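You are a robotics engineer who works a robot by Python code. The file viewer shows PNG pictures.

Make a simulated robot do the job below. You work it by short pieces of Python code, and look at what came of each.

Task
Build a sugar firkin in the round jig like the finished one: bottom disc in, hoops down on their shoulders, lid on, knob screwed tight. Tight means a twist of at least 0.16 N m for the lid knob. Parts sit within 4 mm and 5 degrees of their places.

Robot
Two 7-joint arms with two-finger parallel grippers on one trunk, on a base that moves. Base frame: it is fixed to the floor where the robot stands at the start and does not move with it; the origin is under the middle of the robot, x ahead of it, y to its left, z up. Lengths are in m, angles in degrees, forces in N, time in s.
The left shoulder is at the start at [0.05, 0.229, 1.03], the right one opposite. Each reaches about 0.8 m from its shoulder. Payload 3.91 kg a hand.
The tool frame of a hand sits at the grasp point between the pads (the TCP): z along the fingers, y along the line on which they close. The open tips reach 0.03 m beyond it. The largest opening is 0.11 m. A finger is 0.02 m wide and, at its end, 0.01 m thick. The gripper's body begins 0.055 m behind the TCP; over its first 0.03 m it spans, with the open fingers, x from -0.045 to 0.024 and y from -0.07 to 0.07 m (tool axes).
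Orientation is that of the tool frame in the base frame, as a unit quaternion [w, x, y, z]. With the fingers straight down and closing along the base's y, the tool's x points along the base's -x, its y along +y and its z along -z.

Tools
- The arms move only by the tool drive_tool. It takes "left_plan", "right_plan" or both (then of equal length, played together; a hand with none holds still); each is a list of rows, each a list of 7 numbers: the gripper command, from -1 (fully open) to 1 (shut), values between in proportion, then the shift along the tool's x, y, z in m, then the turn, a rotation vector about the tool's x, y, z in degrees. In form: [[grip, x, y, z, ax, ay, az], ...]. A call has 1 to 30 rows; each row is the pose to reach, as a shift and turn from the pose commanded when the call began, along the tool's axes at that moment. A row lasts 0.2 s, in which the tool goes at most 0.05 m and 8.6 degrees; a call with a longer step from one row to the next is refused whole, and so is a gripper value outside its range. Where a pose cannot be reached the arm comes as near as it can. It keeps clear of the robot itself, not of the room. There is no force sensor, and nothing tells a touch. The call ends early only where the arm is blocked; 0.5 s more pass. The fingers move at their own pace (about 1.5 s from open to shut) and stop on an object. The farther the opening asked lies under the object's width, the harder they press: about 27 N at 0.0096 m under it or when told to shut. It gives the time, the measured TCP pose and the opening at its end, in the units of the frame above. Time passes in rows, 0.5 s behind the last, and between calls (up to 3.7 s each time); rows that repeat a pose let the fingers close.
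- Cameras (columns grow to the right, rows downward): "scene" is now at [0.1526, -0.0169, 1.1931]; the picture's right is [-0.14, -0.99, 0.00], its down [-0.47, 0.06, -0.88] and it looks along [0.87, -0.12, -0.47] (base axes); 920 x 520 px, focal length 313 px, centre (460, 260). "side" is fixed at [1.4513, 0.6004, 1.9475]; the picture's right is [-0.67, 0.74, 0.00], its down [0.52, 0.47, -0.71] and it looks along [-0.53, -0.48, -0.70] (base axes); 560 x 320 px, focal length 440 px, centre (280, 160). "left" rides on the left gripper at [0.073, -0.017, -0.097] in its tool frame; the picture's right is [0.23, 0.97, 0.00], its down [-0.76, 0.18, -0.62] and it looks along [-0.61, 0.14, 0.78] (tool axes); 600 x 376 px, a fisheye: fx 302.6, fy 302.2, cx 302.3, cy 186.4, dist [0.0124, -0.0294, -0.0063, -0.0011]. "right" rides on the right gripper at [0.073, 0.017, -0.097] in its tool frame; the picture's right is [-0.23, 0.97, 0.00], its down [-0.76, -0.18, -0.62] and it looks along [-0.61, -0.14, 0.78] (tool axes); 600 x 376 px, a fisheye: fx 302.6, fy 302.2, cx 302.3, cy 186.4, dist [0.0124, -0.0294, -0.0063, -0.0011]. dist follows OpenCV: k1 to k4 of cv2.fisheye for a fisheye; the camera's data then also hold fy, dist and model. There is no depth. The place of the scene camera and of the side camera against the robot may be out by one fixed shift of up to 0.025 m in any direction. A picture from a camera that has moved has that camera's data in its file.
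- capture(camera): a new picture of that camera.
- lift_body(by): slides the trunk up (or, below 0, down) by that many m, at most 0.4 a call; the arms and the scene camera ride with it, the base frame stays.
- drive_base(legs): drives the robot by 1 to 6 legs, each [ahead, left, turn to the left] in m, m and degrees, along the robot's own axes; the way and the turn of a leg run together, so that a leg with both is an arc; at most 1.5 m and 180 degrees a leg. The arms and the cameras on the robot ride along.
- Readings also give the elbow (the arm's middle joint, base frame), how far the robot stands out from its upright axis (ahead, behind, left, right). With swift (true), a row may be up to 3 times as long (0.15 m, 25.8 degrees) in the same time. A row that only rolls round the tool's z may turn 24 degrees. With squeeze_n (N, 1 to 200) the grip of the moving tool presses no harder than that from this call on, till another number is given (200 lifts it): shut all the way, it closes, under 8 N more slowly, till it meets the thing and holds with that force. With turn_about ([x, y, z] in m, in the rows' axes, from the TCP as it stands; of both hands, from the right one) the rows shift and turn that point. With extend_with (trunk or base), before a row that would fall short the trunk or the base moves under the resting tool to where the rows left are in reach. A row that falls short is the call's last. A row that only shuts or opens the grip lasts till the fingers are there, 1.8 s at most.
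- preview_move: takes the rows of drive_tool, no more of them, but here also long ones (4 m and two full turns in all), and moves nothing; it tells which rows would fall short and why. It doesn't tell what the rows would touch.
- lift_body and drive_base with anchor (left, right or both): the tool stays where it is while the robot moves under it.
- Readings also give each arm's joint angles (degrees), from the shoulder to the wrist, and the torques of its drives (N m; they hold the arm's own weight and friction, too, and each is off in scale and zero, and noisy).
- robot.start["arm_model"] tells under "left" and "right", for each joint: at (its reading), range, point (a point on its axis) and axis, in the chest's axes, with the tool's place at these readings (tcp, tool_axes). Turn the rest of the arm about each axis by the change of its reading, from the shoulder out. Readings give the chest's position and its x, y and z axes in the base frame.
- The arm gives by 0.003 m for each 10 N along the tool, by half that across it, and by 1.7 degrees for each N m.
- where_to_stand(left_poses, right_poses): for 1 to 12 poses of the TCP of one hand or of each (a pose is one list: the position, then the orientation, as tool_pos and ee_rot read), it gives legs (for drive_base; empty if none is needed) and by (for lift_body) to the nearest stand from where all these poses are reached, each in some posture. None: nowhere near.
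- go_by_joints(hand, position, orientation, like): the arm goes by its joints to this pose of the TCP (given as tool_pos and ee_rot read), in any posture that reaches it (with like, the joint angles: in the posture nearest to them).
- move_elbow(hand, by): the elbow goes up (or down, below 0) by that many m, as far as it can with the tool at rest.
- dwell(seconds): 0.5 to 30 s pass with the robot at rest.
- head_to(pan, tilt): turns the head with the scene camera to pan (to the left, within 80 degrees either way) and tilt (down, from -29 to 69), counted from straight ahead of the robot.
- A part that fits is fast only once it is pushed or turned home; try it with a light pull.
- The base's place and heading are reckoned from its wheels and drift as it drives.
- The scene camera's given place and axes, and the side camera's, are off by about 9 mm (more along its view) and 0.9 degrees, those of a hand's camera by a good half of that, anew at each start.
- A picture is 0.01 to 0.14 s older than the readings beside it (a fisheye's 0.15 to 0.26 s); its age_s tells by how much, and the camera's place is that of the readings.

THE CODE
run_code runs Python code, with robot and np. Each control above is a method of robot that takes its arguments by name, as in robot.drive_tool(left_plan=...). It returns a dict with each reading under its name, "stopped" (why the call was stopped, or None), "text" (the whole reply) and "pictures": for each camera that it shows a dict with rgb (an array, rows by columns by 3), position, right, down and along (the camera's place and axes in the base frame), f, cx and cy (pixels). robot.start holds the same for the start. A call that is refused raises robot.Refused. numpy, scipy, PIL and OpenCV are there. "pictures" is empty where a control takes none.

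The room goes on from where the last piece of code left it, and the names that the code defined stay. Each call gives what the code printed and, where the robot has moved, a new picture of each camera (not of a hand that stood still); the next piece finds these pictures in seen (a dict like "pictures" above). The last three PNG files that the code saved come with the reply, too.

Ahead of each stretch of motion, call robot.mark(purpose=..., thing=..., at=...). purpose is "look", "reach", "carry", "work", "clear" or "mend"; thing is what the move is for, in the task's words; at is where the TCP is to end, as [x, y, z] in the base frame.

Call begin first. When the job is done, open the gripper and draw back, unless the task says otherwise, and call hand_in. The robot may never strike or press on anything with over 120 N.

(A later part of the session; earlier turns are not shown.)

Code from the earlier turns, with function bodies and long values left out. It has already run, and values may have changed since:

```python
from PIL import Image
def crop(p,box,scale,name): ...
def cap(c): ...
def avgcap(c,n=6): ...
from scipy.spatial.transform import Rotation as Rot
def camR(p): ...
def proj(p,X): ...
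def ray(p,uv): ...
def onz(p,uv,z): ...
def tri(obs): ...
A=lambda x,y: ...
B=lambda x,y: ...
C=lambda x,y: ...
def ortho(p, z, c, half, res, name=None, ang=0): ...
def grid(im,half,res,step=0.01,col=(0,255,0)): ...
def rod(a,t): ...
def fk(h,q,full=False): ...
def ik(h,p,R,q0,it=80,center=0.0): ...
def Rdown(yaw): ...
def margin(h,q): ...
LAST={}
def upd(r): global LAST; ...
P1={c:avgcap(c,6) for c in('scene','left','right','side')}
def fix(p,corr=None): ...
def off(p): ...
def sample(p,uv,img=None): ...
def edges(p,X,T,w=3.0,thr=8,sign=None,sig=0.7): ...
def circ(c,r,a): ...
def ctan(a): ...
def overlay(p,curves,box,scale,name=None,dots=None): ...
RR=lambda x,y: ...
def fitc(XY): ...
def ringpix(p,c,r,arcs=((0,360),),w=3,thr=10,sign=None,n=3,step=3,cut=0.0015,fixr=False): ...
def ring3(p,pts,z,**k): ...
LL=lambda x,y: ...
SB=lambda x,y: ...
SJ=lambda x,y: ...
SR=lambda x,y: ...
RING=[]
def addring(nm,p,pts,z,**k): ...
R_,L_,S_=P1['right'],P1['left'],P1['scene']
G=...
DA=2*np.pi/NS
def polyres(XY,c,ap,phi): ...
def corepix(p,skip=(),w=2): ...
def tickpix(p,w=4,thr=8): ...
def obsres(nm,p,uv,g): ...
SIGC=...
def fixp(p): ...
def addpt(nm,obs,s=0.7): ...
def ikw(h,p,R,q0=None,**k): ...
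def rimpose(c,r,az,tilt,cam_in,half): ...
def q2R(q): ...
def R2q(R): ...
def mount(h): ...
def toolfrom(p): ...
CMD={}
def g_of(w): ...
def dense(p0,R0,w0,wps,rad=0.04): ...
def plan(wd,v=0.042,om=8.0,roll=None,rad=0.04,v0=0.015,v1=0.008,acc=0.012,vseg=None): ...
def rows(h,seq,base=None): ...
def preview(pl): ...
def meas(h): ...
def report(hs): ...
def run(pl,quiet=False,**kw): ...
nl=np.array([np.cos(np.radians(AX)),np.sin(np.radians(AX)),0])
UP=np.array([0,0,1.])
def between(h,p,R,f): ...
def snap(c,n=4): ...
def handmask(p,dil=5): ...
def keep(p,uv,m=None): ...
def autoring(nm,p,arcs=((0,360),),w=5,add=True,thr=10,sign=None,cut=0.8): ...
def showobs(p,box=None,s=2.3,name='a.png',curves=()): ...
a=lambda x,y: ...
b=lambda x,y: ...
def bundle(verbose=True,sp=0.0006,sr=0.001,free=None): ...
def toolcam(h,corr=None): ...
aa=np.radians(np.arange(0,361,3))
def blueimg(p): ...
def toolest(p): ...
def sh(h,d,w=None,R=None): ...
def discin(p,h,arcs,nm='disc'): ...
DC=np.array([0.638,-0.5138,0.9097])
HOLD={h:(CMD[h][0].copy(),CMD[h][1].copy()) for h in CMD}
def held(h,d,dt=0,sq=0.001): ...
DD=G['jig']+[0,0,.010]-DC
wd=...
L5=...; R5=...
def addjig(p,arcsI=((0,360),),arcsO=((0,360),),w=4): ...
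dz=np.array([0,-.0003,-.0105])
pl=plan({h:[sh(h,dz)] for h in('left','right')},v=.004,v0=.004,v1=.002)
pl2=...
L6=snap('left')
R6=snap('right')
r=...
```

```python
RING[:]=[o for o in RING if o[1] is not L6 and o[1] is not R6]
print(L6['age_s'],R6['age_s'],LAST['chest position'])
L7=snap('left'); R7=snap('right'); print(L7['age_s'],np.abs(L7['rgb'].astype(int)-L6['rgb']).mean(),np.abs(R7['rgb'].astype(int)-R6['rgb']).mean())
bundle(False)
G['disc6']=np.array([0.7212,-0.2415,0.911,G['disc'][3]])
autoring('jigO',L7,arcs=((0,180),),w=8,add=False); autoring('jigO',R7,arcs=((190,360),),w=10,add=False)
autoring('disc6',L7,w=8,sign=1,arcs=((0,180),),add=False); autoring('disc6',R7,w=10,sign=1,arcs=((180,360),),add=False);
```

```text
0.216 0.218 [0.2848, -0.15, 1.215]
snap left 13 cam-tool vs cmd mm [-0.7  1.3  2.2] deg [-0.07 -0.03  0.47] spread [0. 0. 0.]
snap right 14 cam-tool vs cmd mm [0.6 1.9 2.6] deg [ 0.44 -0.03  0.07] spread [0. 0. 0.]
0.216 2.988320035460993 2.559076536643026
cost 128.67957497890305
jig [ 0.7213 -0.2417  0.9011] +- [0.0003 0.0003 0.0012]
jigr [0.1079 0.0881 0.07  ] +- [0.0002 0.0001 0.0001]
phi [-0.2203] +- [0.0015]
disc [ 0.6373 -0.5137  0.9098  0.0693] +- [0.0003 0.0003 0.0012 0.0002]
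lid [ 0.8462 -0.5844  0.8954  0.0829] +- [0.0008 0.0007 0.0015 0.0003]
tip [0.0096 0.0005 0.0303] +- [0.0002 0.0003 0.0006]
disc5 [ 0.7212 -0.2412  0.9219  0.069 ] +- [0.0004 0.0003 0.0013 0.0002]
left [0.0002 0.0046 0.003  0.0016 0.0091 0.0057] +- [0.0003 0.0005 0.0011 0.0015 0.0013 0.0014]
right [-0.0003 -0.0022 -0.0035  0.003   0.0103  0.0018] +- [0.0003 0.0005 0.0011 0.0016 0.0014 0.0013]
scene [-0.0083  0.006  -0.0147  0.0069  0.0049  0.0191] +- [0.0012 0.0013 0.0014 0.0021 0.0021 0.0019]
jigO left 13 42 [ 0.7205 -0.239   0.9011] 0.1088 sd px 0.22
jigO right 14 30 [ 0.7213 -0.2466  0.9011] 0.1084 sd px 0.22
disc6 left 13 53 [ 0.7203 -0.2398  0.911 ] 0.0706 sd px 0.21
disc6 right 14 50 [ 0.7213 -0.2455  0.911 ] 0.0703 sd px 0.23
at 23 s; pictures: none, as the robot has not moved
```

```python
upd(robot.dwell(seconds=0.5)); report(CMD); print(LAST['chest position'])
L7=snap('left'); R7=snap('right')
addjig(L7,((0,180),),((0,180),),w=5); addjig(R7,((190,360),),((190,360),),w=5)
autoring('disc6',L7,w=5,sign=1,arcs=((0,180),)); autoring('disc6',R7,w=5,sign=1,arcs=((180,360),))
bundle(False)
for nm,p,uv in RING[-8:]: r=obsres(nm,fixp(p),uv,G); print(nm,p['cam'],len(r),r.mean().round(2),r.std().round(2),p['dp']*1e3)
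print('disc - jig',G['disc6'][:3]-G['jig'])
```

```text
left t 23.5 pos [ 0.7263 -0.1538  0.9378] err mm [-1.9  0.2  3.3] rot [-0.11 -0.17  0.28] w 0.0598 q [ 103   29 -124  104  -79   45  -18]
right t 23.5 pos [ 0.7132 -0.3304  0.9362] err mm [-0.4  1.4  2.1] rot [0.43 0.03 0.02] w 0.0596 q [  99   35 -119  100  -76   51  -38]
[0.2849, -0.1501, 1.2152]
snap left 15 cam-tool vs cmd mm [0.1 1.5 2.4] deg [-0.09  0.    0.23] spread [0. 0. 0.]
snap right 16 cam-tool vs cmd mm [-0.4  0.5  1.9] deg [ 0.28 -0.07  0.08] spread [0. 0. 0.]
jigI left 15 44 [ 0.7217 -0.242   0.9011] 0.0895 sd px 0.16
jigO left 15 42 [ 0.7218 -0.2418  0.9011] 0.1094 sd px 0.24
ticks [-0.9 -1.6 -0.5  0.1  0.6]
jigI right 16 37 [ 0.7203 -0.2437  0.9011] 0.0886 sd px 0.1
jigO right 16 34 [ 0.7205 -0.2437  0.9011] 0.1083 sd px 0.24
ticks [ 3.5  2.5 -1.1]
disc6 left 15 51 [ 0.7218 -0.2424  0.911 ] 0.071 sd px 0.24
disc6 right 16 54 [ 0.7204 -0.2431  0.911 ] 0.0701 sd px 0.2
cost 161.15043468063618
jig [ 0.7213 -0.2419  0.9019] +- [0.0003 0.0003 0.0012]
jigr [0.1078 0.088  0.0699] +- [0.0002 0.0001 0.0001]
phi [-0.2213] +- [0.0014]
disc [ 0.6373 -0.5137  0.9101  0.0693] +- [0.0003 0.0003 0.0012 0.0002]
lid [ 0.8461 -0.5846  0.8959  0.0828] +- [0.0008 0.0006 0.0015 0.0003]
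tip [0.0097 0.0007 0.0305] +- [0.0002 0.0003 0.0006]
disc5 [ 0.7213 -0.2414  0.9226  0.0689] +- [0.0003 0.0003 0.0013 0.0002]
disc6 [ 0.7215 -0.2417  0.9132  0.069 ] +- [0.0003 0.0003 0.0013 0.0002]
left [0.0003 0.0044 0.003  0.0011 0.0084 0.0062] +- [0.0002 0.0005 0.0011 0.0014 0.0012 0.0013]
right [-0.0001 -0.0025 -0.0039  0.0021  0.0094  0.0024] +- [0.0003 0.0005 0.0011 0.0015 0.0013 0.0013]
scene [-0.0083  0.0058 -0.0146  0.0075  0.0052  0.0201] +- [0.0012 0.0013 0.0014 0.0021 0.002  0.0018]
jigI left 44 0.01 0.17 [ 0.6666 -1.0117  1.2353  0.3206  0.0021 -0.2113]
jigO left 42 0.0 0.26 [ 0.6666 -1.0117  1.2353  0.3206  0.0021 -0.2113]
tick left 5 -0.03 0.21 [ 0.6666 -1.0117  1.2353  0.3206  0.0021 -0.2113]
jigI right 37 0.13 0.15 [ 0.2035 -1.8937 -0.5338  0.1424 -0.1806 -0.1511]
jigO right 34 -0.11 0.27 [ 0.2035 -1.8937 -0.5338  0.1424 -0.1806 -0.1511]
tick right 3 -0.02 0.15 [ 0.2035 -1.8937 -0.5338  0.1424 -0.1806 -0.1511]
disc6 left 51 -0.0 0.24 [ 0.6666 -1.0117  1.2353  0.3206  0.0021 -0.2113]
disc6 right 54 -0.0 0.2 [ 0.2035 -1.8937 -0.5338  0.1424 -0.1806 -0.1511]
disc - jig [0.0002 0.0002 0.0114]
at 23 s; pictures: scene, side
```

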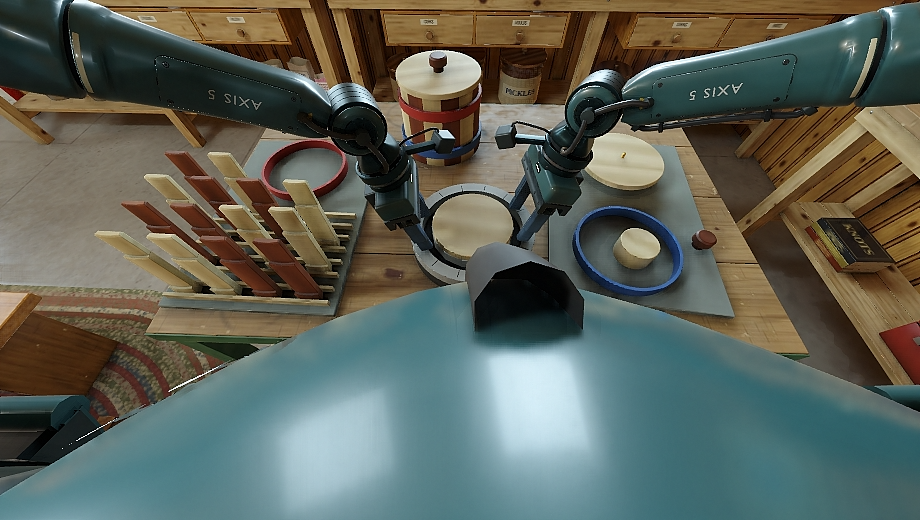

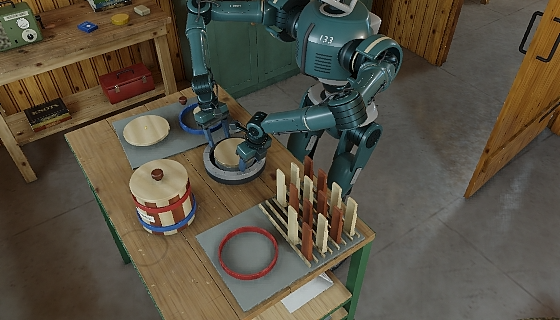

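```python
SRp=lambda x,y:(85+x/4.5,130+y/4.5); SD=lambda x,y:(260+x/9,145+y/9)
# side camera: calibrate against known points
sd1=P1['side']
addpt('p_matRfl',[(sd1,C(160,585))],.5); addpt('p_matRfr',[(sd1,C(15,266))],.5); addpt('p_matRnr',[(sd1,C(718,47))],.5); addpt('p_matRnl',[(sd1,C(925,325))],.5)
addpt('p_stud',[(sd1,C(251,290))],.7); addpt('p_mknob',[(sd1,C(332,612))],.7); addpt('p_matLfr',[(sd1,C(598,1057))],.5); addpt('p_spot',[(sd1,C(401,121))],.7)
addpt('p_matLnl',[(sd1,SD(945,835)),(S_,SRp(341,793))],.6); addpt('p_matLfl',[(sd1,(100+578/4,70+963/4)),(S_,SRp(794,55))],.6)
SIGC['side']=[.025,.025,.025,.015,.015,.015]
bundle(False); print({k:G[k] for k in G if k.startswith('p_mat')})
tops={'A0':((117,474),(835,500)),'A1':((350,486),(700,365)),'A2':((588,496),(562,240)),'A3':((823,509),(438,120)),
'B0':((233,338),(700,572)),'B1':((447,347),(565,437)),'B2':((665,356),(438,297)),'B3':((890,365),(317,182)),
'C0':((330,216),(568,650)),'C1':((523,225),(438,505)),'C2':((742,236),(305,368)),'C3':((948,242),(190,245)),
'D0':((415,112),(425,728)),'D1':((610,119),(295,575))}
ST={}
for k,(a_,b_) in tops.items():
    X,e=tri([(fixp(S_),SRp(*a_)),(fixp(sd1),SD(*b_))]); ST[k]=X; print(k,X,e)
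```

```text
cost 163.3232498816804
jig [ 0.7214 -0.2419  0.9019] +- [0.0003 0.0003 0.0012]
jigr [0.1078 0.088  0.0699] +- [0.0002 0.0001 0.0001]
phi [-0.2214] +- [0.0014]
disc [ 0.6373 -0.5137  0.9101  0.0693] +- [0.0003 0.0003 0.0012 0.0002]
lid [ 0.8461 -0.5847  0.8958  0.0828] +- [0.0008 0.0006 0.0015 0.0003]
tip [0.0097 0.0007 0.0305] +- [0.0002 0.0003 0.0006]
disc5 [ 0.7213 -0.2414  0.9226  0.0689] +- [0.0003 0.0003 0.0013 0.0002]
disc6 [ 0.7216 -0.2417  0.9132  0.069 ] +- [0.0003 0.0003 0.0013 0.0002]
left [0.0003 0.0043 0.0031 0.0011 0.0084 0.0063] +- [0.0002 0.0005 0.0011 0.0014 0.0012 0.0013]
right [-0.0001 -0.0025 -0.0039  0.0021  0.0093  0.0025] +- [0.0003 0.0005 0.0011 0.0015 0.0012 0.0013]
scene [-0.0082  0.0057 -0.0146  0.0074  0.0052  0.0202] +- [0.0012 0.0013 0.0014 0.002  0.002  0.0018]
side [ 0.0285 -0.0065  0.0008  0.0052 -0.0033 -0.0014] +- [0.0081 0.0088 0.0075 0.0053 0.0053 0.0052]
{'p_matRfl': array([ 0.984 , -0.4809,  0.8635]), 'p_matRfr': array([ 0.894 , -0.7539,  0.8622]), 'p_matRnr': array([ 0.4972, -0.6181,  0.8639]), 'p_matLfr': array([ 1.0227, -0.0955,  0.8682]), 'p_matRnl': array([ 0.5896, -0.3445,  0.8612]), 'p_matLnl': array([0.6873, 0.2821, 0.8688]), 'p_matLfl': array([1.0903, 0.1825, 0.8698])}
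A0 [0.709  0.2329 1.0195] [array([ 0.2, -0.1]), array([ 0.1, -0. ])]
A1 [0.692  0.1676 1.0189] [array([-0.4,  0.2]), array([-0.1,  0. ])]
A2 [0.6768 0.1008 1.018 ] [array([ 0.3, -0.2]), array([ 0.1, -0. ])]
A3 [0.6602 0.0349 1.0178] [array([ 0.8, -0.5]), array([0.3, 0. ])]
B0 [0.7592 0.2194 1.019 ] [array([ 0.5, -0.2]), array([ 0.2, -0. ])]
B1 [0.7437 0.1551 1.0183] [array([ 0.4, -0.2]), array([ 0.2, -0. ])]
B2 [0.7255 0.0883 1.02  ] [array([ 0.3, -0.2]), array([0.2, 0. ])]
B3 [0.7108 0.0233 1.0179] [array([ 0., -0.]), array([0., 0.])]
C0 [0.81   0.208  1.0191] [array([-0.,  0.]), array([-0., -0.])]
C1 [0.7929 0.1443 1.0198] [array([ 0.3, -0.2]), array([0.2, 0. ])]
C2 [0.7764 0.0757 1.018 ] [array([ 0.3, -0.2]), array([0.2, 0. ])]
C3 [0.7609 0.0113 1.0177] [array([-0.1,  0.1]), array([-0.1, -0. ])]
D0 [0.86   0.1955 1.0188] [array([ 0.5, -0.2]), array([0.3, 0. ])]
D1 [0.8428 0.1292 1.0188] [array([ 0.1, -0.1]), array([0.1, 0. ])]
at 23 s; pictures: none, as the robot has not moved
```

```python
Xs=np.array([ST[k][:2] for k in ST]); ij=np.array([['ABCD'.index(k[0]),int(k[1])] for k in ST])
Aa=np.c_[np.ones(len(ij)),ij]; co=np.linalg.lstsq(Aa,Xs,rcond=None)[0]; print(co,np.linalg.norm(co[1:],axis=1),np.degrees(np.arctan2(co[1,1],co[1,0])),np.degrees(np.arctan2(co[2,1],co[2,0]))+90,np.abs(Aa@co-Xs).max())
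SG=dict(ap=.0703,r=[.0865,.083,.0795],h=[.03,.105,.150],gap=.0008)
def section(r,n=7,sg=None):
    sg=sg or SG; ha=DA/2; g=sg['gap']/2; ap=sg['ap']
    ai=ap*np.tan(ha)-g/np.cos(ha); ao=ha-np.arcsin(g/r); a=np.linspace(-ao,ao,n)
    return np.vstack([[0,-ai],np.c_[r*np.cos(a)-ap,r*np.sin(a)],[0,ai],[0,-ai]])
def stave_wire(o,R,sg=None):
    """o: middle of the inner face's top edge; R: columns outward, tangent, up"""
    sg=sg or SG; H=sg['h'][2]; cur=[]; z0=0
    for r,z1 in zip(sg['r'],sg['h']):
        s=section(r,sg=sg)
        for z in(z0,z1): cur.append(np.c_[s,np.full(len(s),z-H)])
        for i in(0,1,-3,-2): cur.append(np.array([[*s[i],z-H] for z in np.linspace(z0,z1,6)]))
        z0=z1
    return [o+c@R.T for c in cur]
def Rz(d): return Rot.from_euler('z',d,degrees=True).as_matrix()
RYAW=-13.8
cur=[]
for k in('A3','A1','C3','D0'): Rk=Rz(180+RYAW); cur+=stave_wire(ST[k]-Rk[:,0]*.004,Rk)
overlay(fixp(S_),cur,(140,140,360,315),6.4,'a.png')
mc=np.array([1.0165,-0.235,0.858])
cur=[circ(mc+[0,0,z],r,aa) for r,z in((.0865,0),(.091,.03),(.091,.046),(.087,.105),(.087,.121),(.083,.15),(.083,.160))]
im1=overlay(fixp(S_),cur,(385,45,495,175),7); im2=overlay(fixp(sd1),cur,(120,150,210,245),9.58)
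Image.fromarray(np.hstack([im1[:900],im2[:900]])).save('b.png')
```

```text
[[ 0.709   0.2327]
 [ 0.0502 -0.0123]
 [-0.0163 -0.0658]] [0.0517 0.0678] -13.798262939732755 -13.923326753107133 0.0020024605168827148
at 23 s; pictures: a.png, b.png
```

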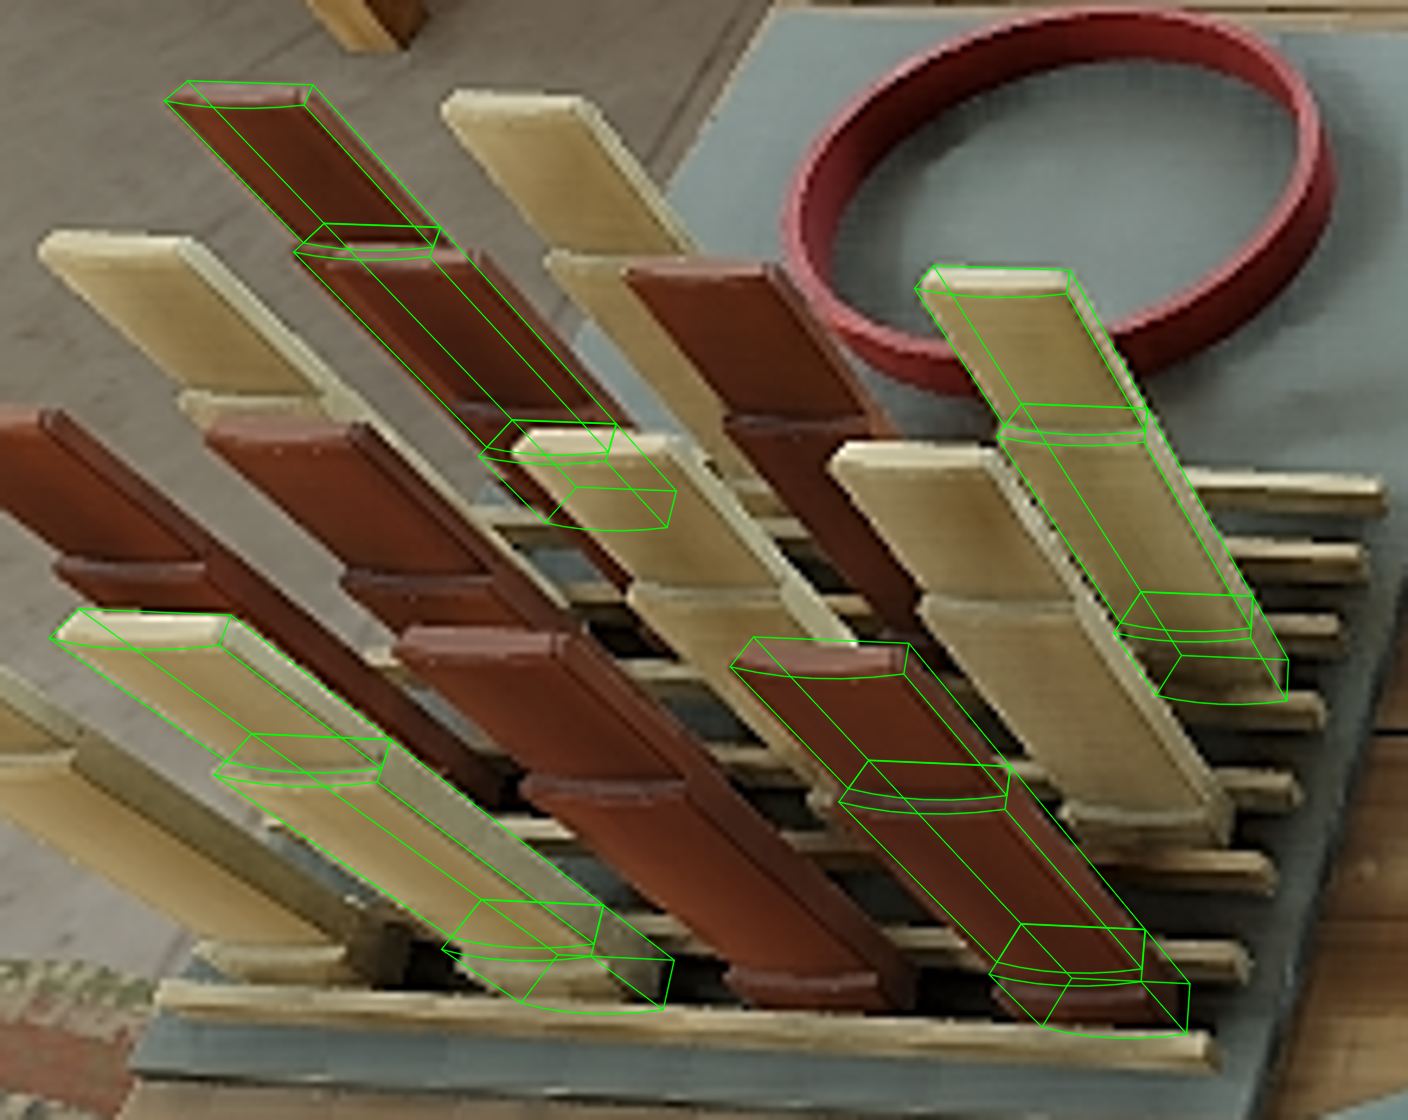

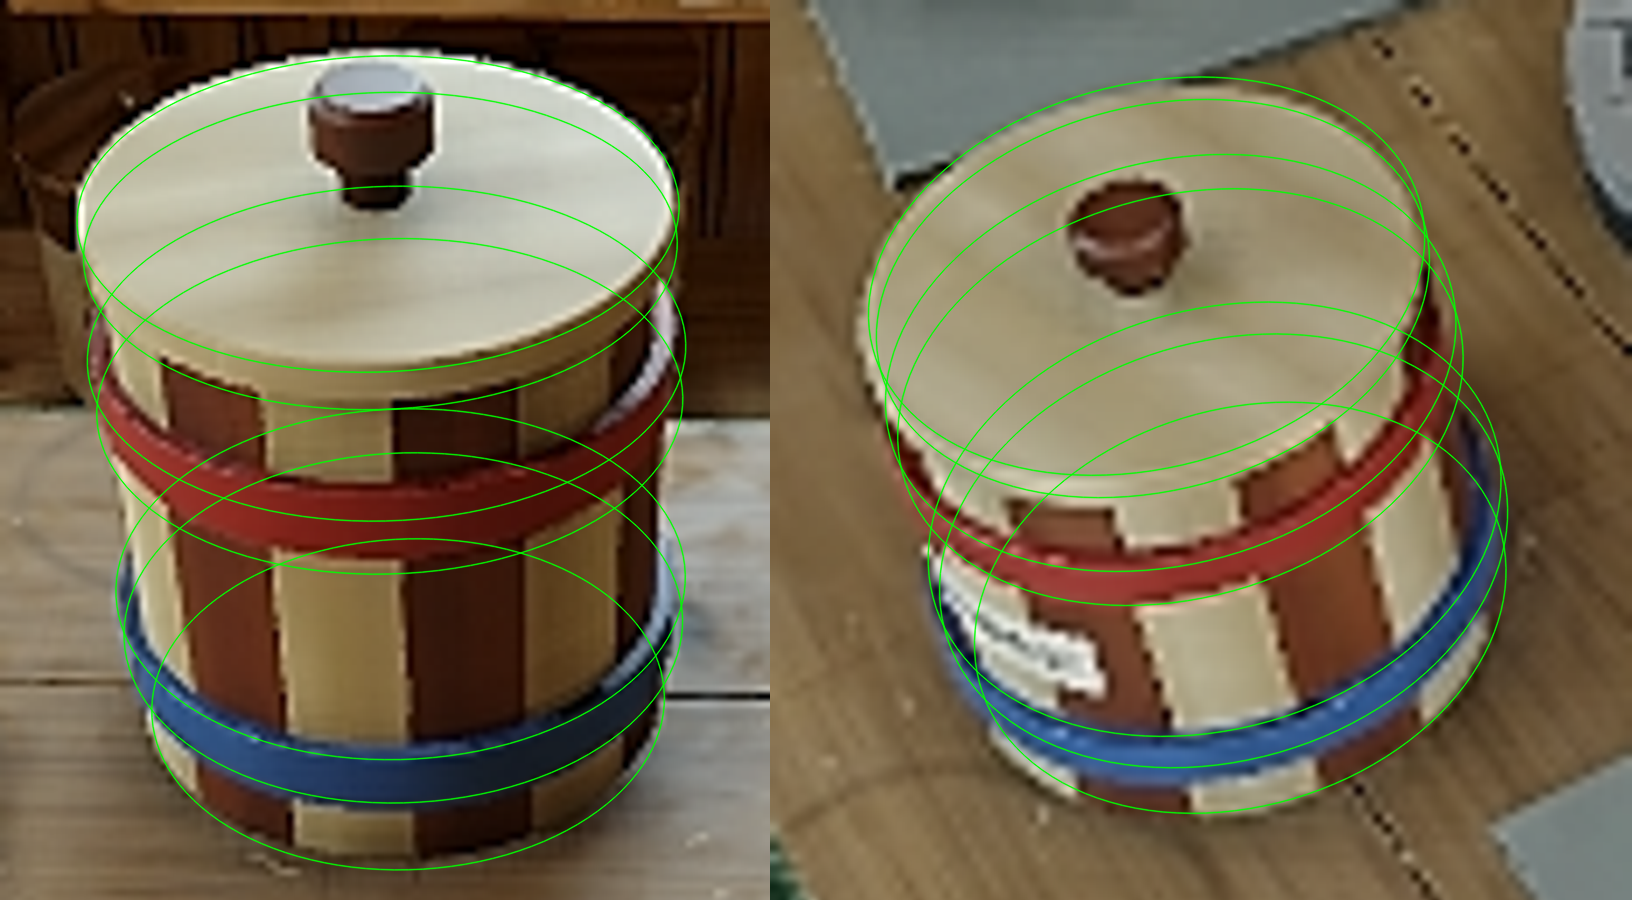

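```python
def rawpose(az,tilt):
    return rimpose([0,0,0],.1,az,tilt,1,0)[1]
Robs=rawpose(265,75); pobs=np.array([0.705,-0.49,1.055])
for k in ST: i,j='ABCD'.index(k[0]),int(k[1]); ST[k]=np.r_[0.5*ST[k][:2]+0.5*(co[0]+i*co[1]+j*co[2]),1.0185]
RV=Rz(RYAW)[:,1]; RU=Rz(RYAW)[:,0]
PSI0=90+RYAW
g=ST['A3']-.005*UP
la,Rla=between('left',g+.05*UP,Rdown(PSI0),.45); la[2]=1.05
ra,Rra=between('right',pobs,Robs,.3); ra[2]=1.0
pl=plan({'left':[(la,Rla,.04),(g+.05*UP-.015*RV,Rdown(PSI0),.03)],'right':[(ra,Rra,.075),(pobs,Robs,.1)]},v=.038,v0=.01,v1=.005,rad=.06)
def hold(pl,n=1): return {h:s+[s[-1]]*n for h,s in pl.items()}
r=preview(pl)
if 'every row' in r['text']:
    robot.mark(purpose='reach',thing='stave',at=[float(x) for x in g])
    run(hold(pl,2)); L8=snap('left'); R8=snap('right'); S8=snap('scene'); print(LAST['chest position'])
```

```text
12 rows: every row is in reach
left t 26.3 pos [0.6558 0.0229 1.0631] err mm [-0.8  2.3 -0.4] rot [-0.07  0.09 -0.01] w 0.0304 q [ 130   59 -125  131  -75   78  -30]
right t 26.3 pos [ 0.7039 -0.4895  1.0543] err mm [-1.1  0.5 -0.7] rot [ 0.04  0.09 -0.45] w 0.1003 q [  79   65  -95   79  -14   77 -102]
snap left 17 cam-tool vs cmd mm [-0.6  2.   0.7] deg [-0.04  0.05  0.15] spread [0. 0. 0.]
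snap right 18 cam-tool vs cmd mm [-1.3 -1.7 -1.4] deg [-0.08  0.11 -0.27] spread [0. 0. 0.]
[0.2842, -0.1509, 1.2112]
at 26 s; pictures: scene, right, left, side
```

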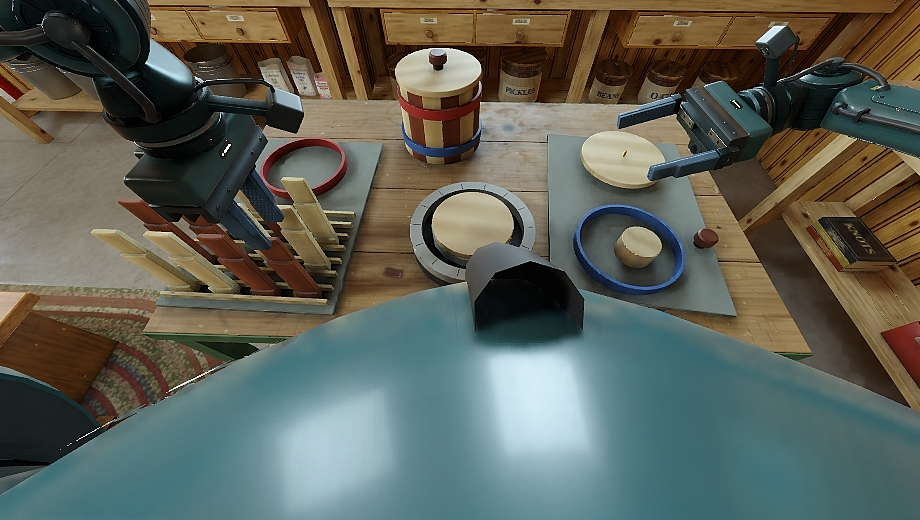

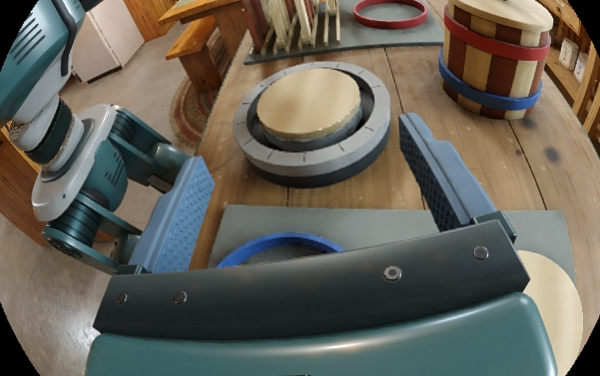

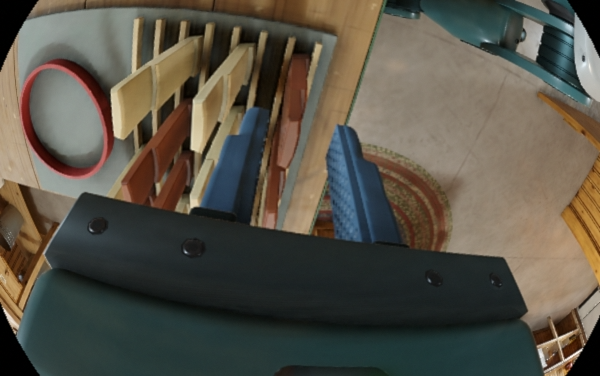

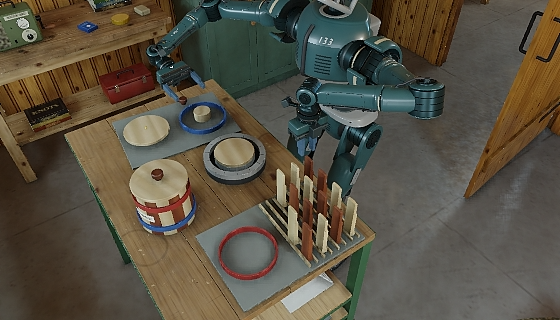

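```python
SG=dict(ap=.0703,r=[.0865,.0825,.0785],h=[.026,.107,.150],gap=.0008)
Rk=Rz(180+RYAW); cur=[]
for k in('A3','B3','C3'): cur+=stave_wire(ST[k]-Rk[:,0]*.004,Rk)
overlay(fixp(L8),cur,(90,10,350,200),5.4,'a.png'); overlay(fixp(L8),[],(90,10,350,200),5.4,'b.png')
j=G['jig']
overlay(fixp(R8),[circ(j,.108,aa),circ(j,.088,aa),circ(j+[0,0,.012],.069,aa)],(220,50,405,195),7,'c.png');
```

```text
at 26 s; pictures: a.png, b.png, c.png
```

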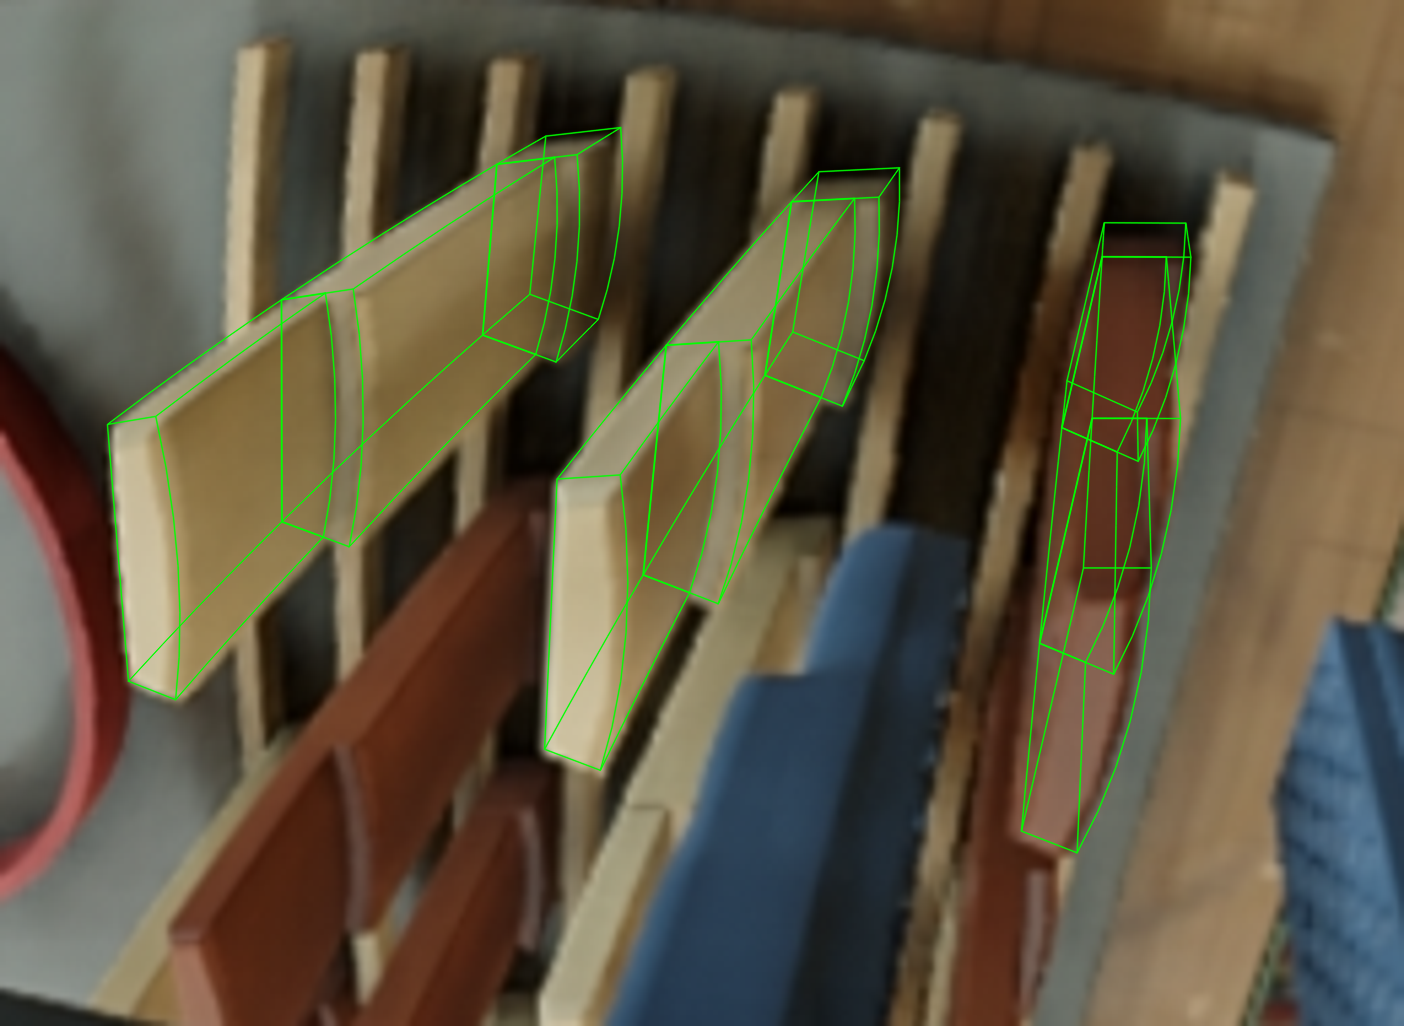

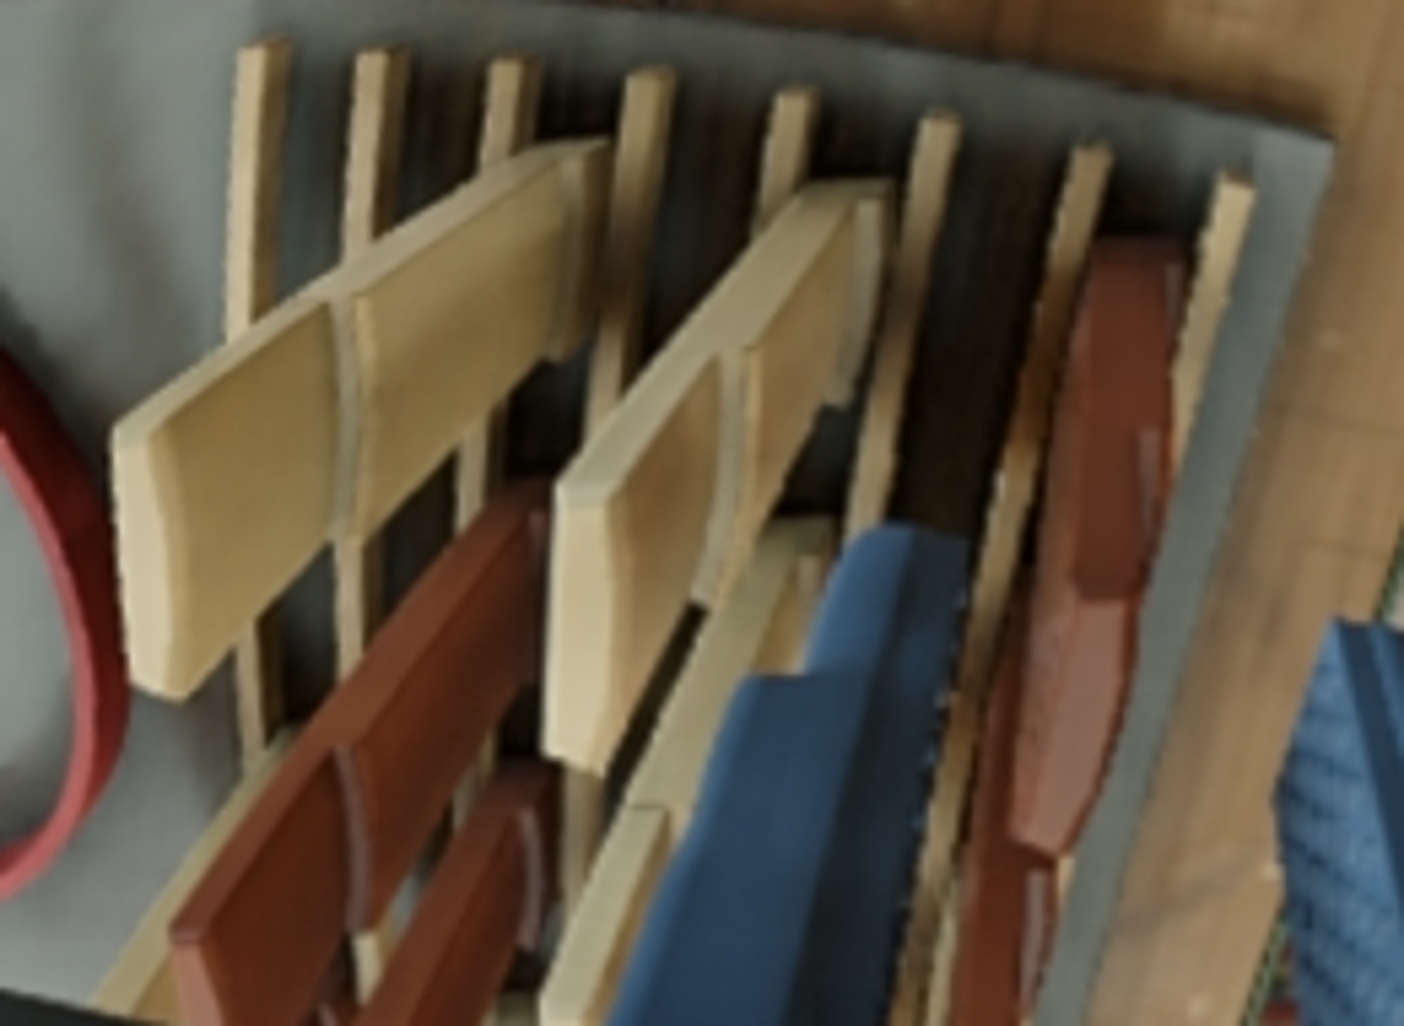

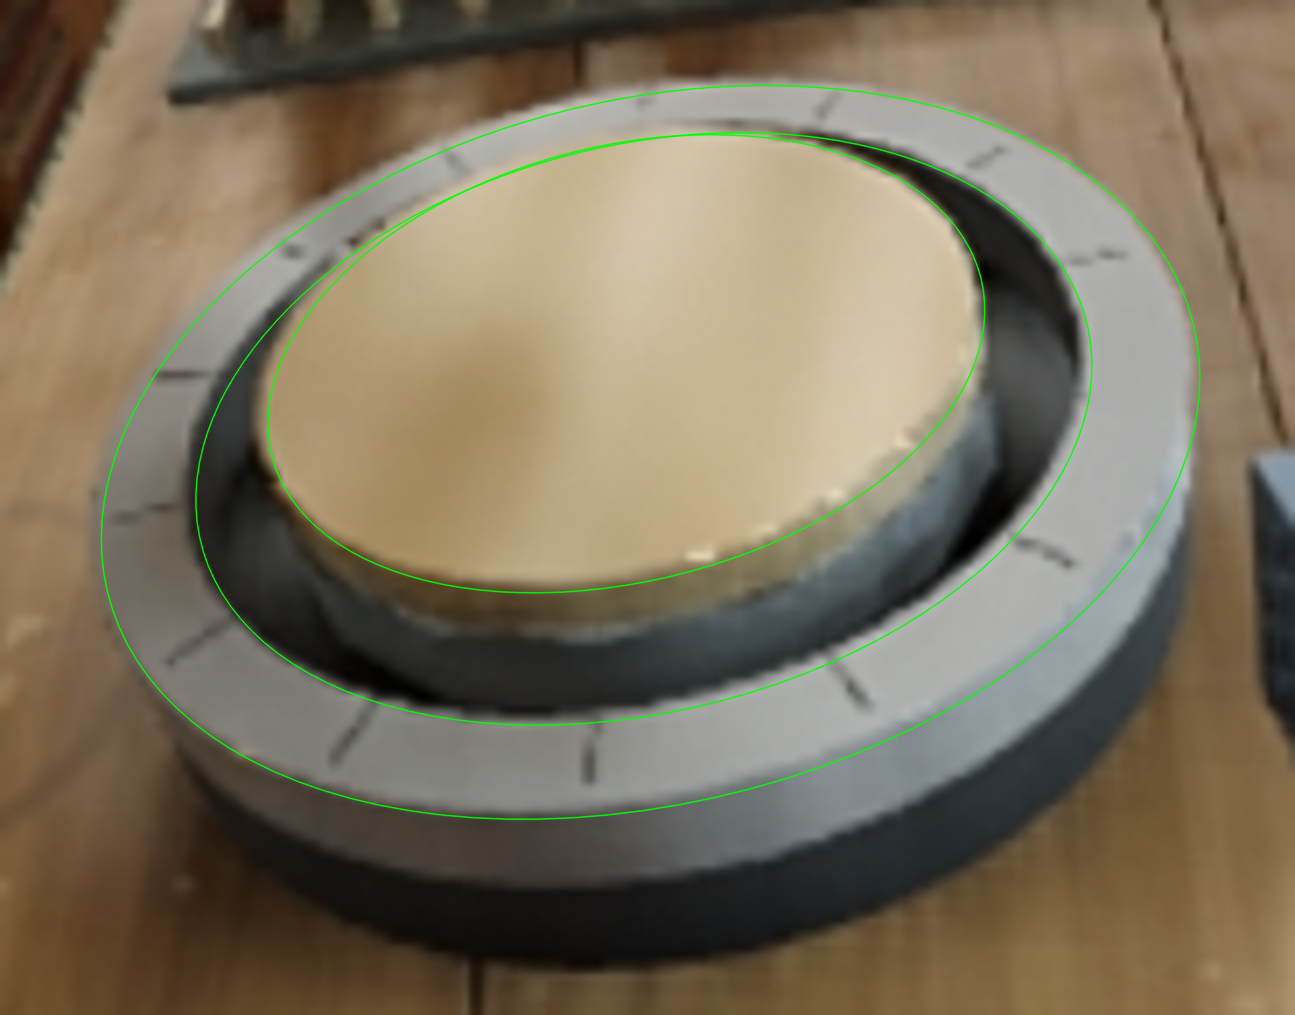

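```python
L8b=snap('left',16); L8b['read']=L8['read']
def enh(p,box,s,g=0.6):
    im=np.array(Image.fromarray(p['rgb']).crop(box).resize((int((box[2]-box[0])*s),int((box[3]-box[1])*s)),Image.BICUBIC)).astype(float)
    return (np.clip(im/im.max(),0,1)**g*255).astype(np.uint8)
Image.fromarray(np.hstack([enh(L8b,(180,35,245,160),9,1),enh(L8b,(265,45,325,170),9),])).save('a.png')
Image.fromarray(enh(R8,(235,0,345,70),12)).save('b.png')
Image.fromarray(enh(R8,(425,0,565,125),8,.8)).save('c.png')
```

```text
snap left 20 cam-tool vs cmd mm [-0.6  2.   0.7] deg [-0.04  0.05  0.15] spread [0. 0. 0.]
at 26 s; pictures: a.png, b.png, c.png
```

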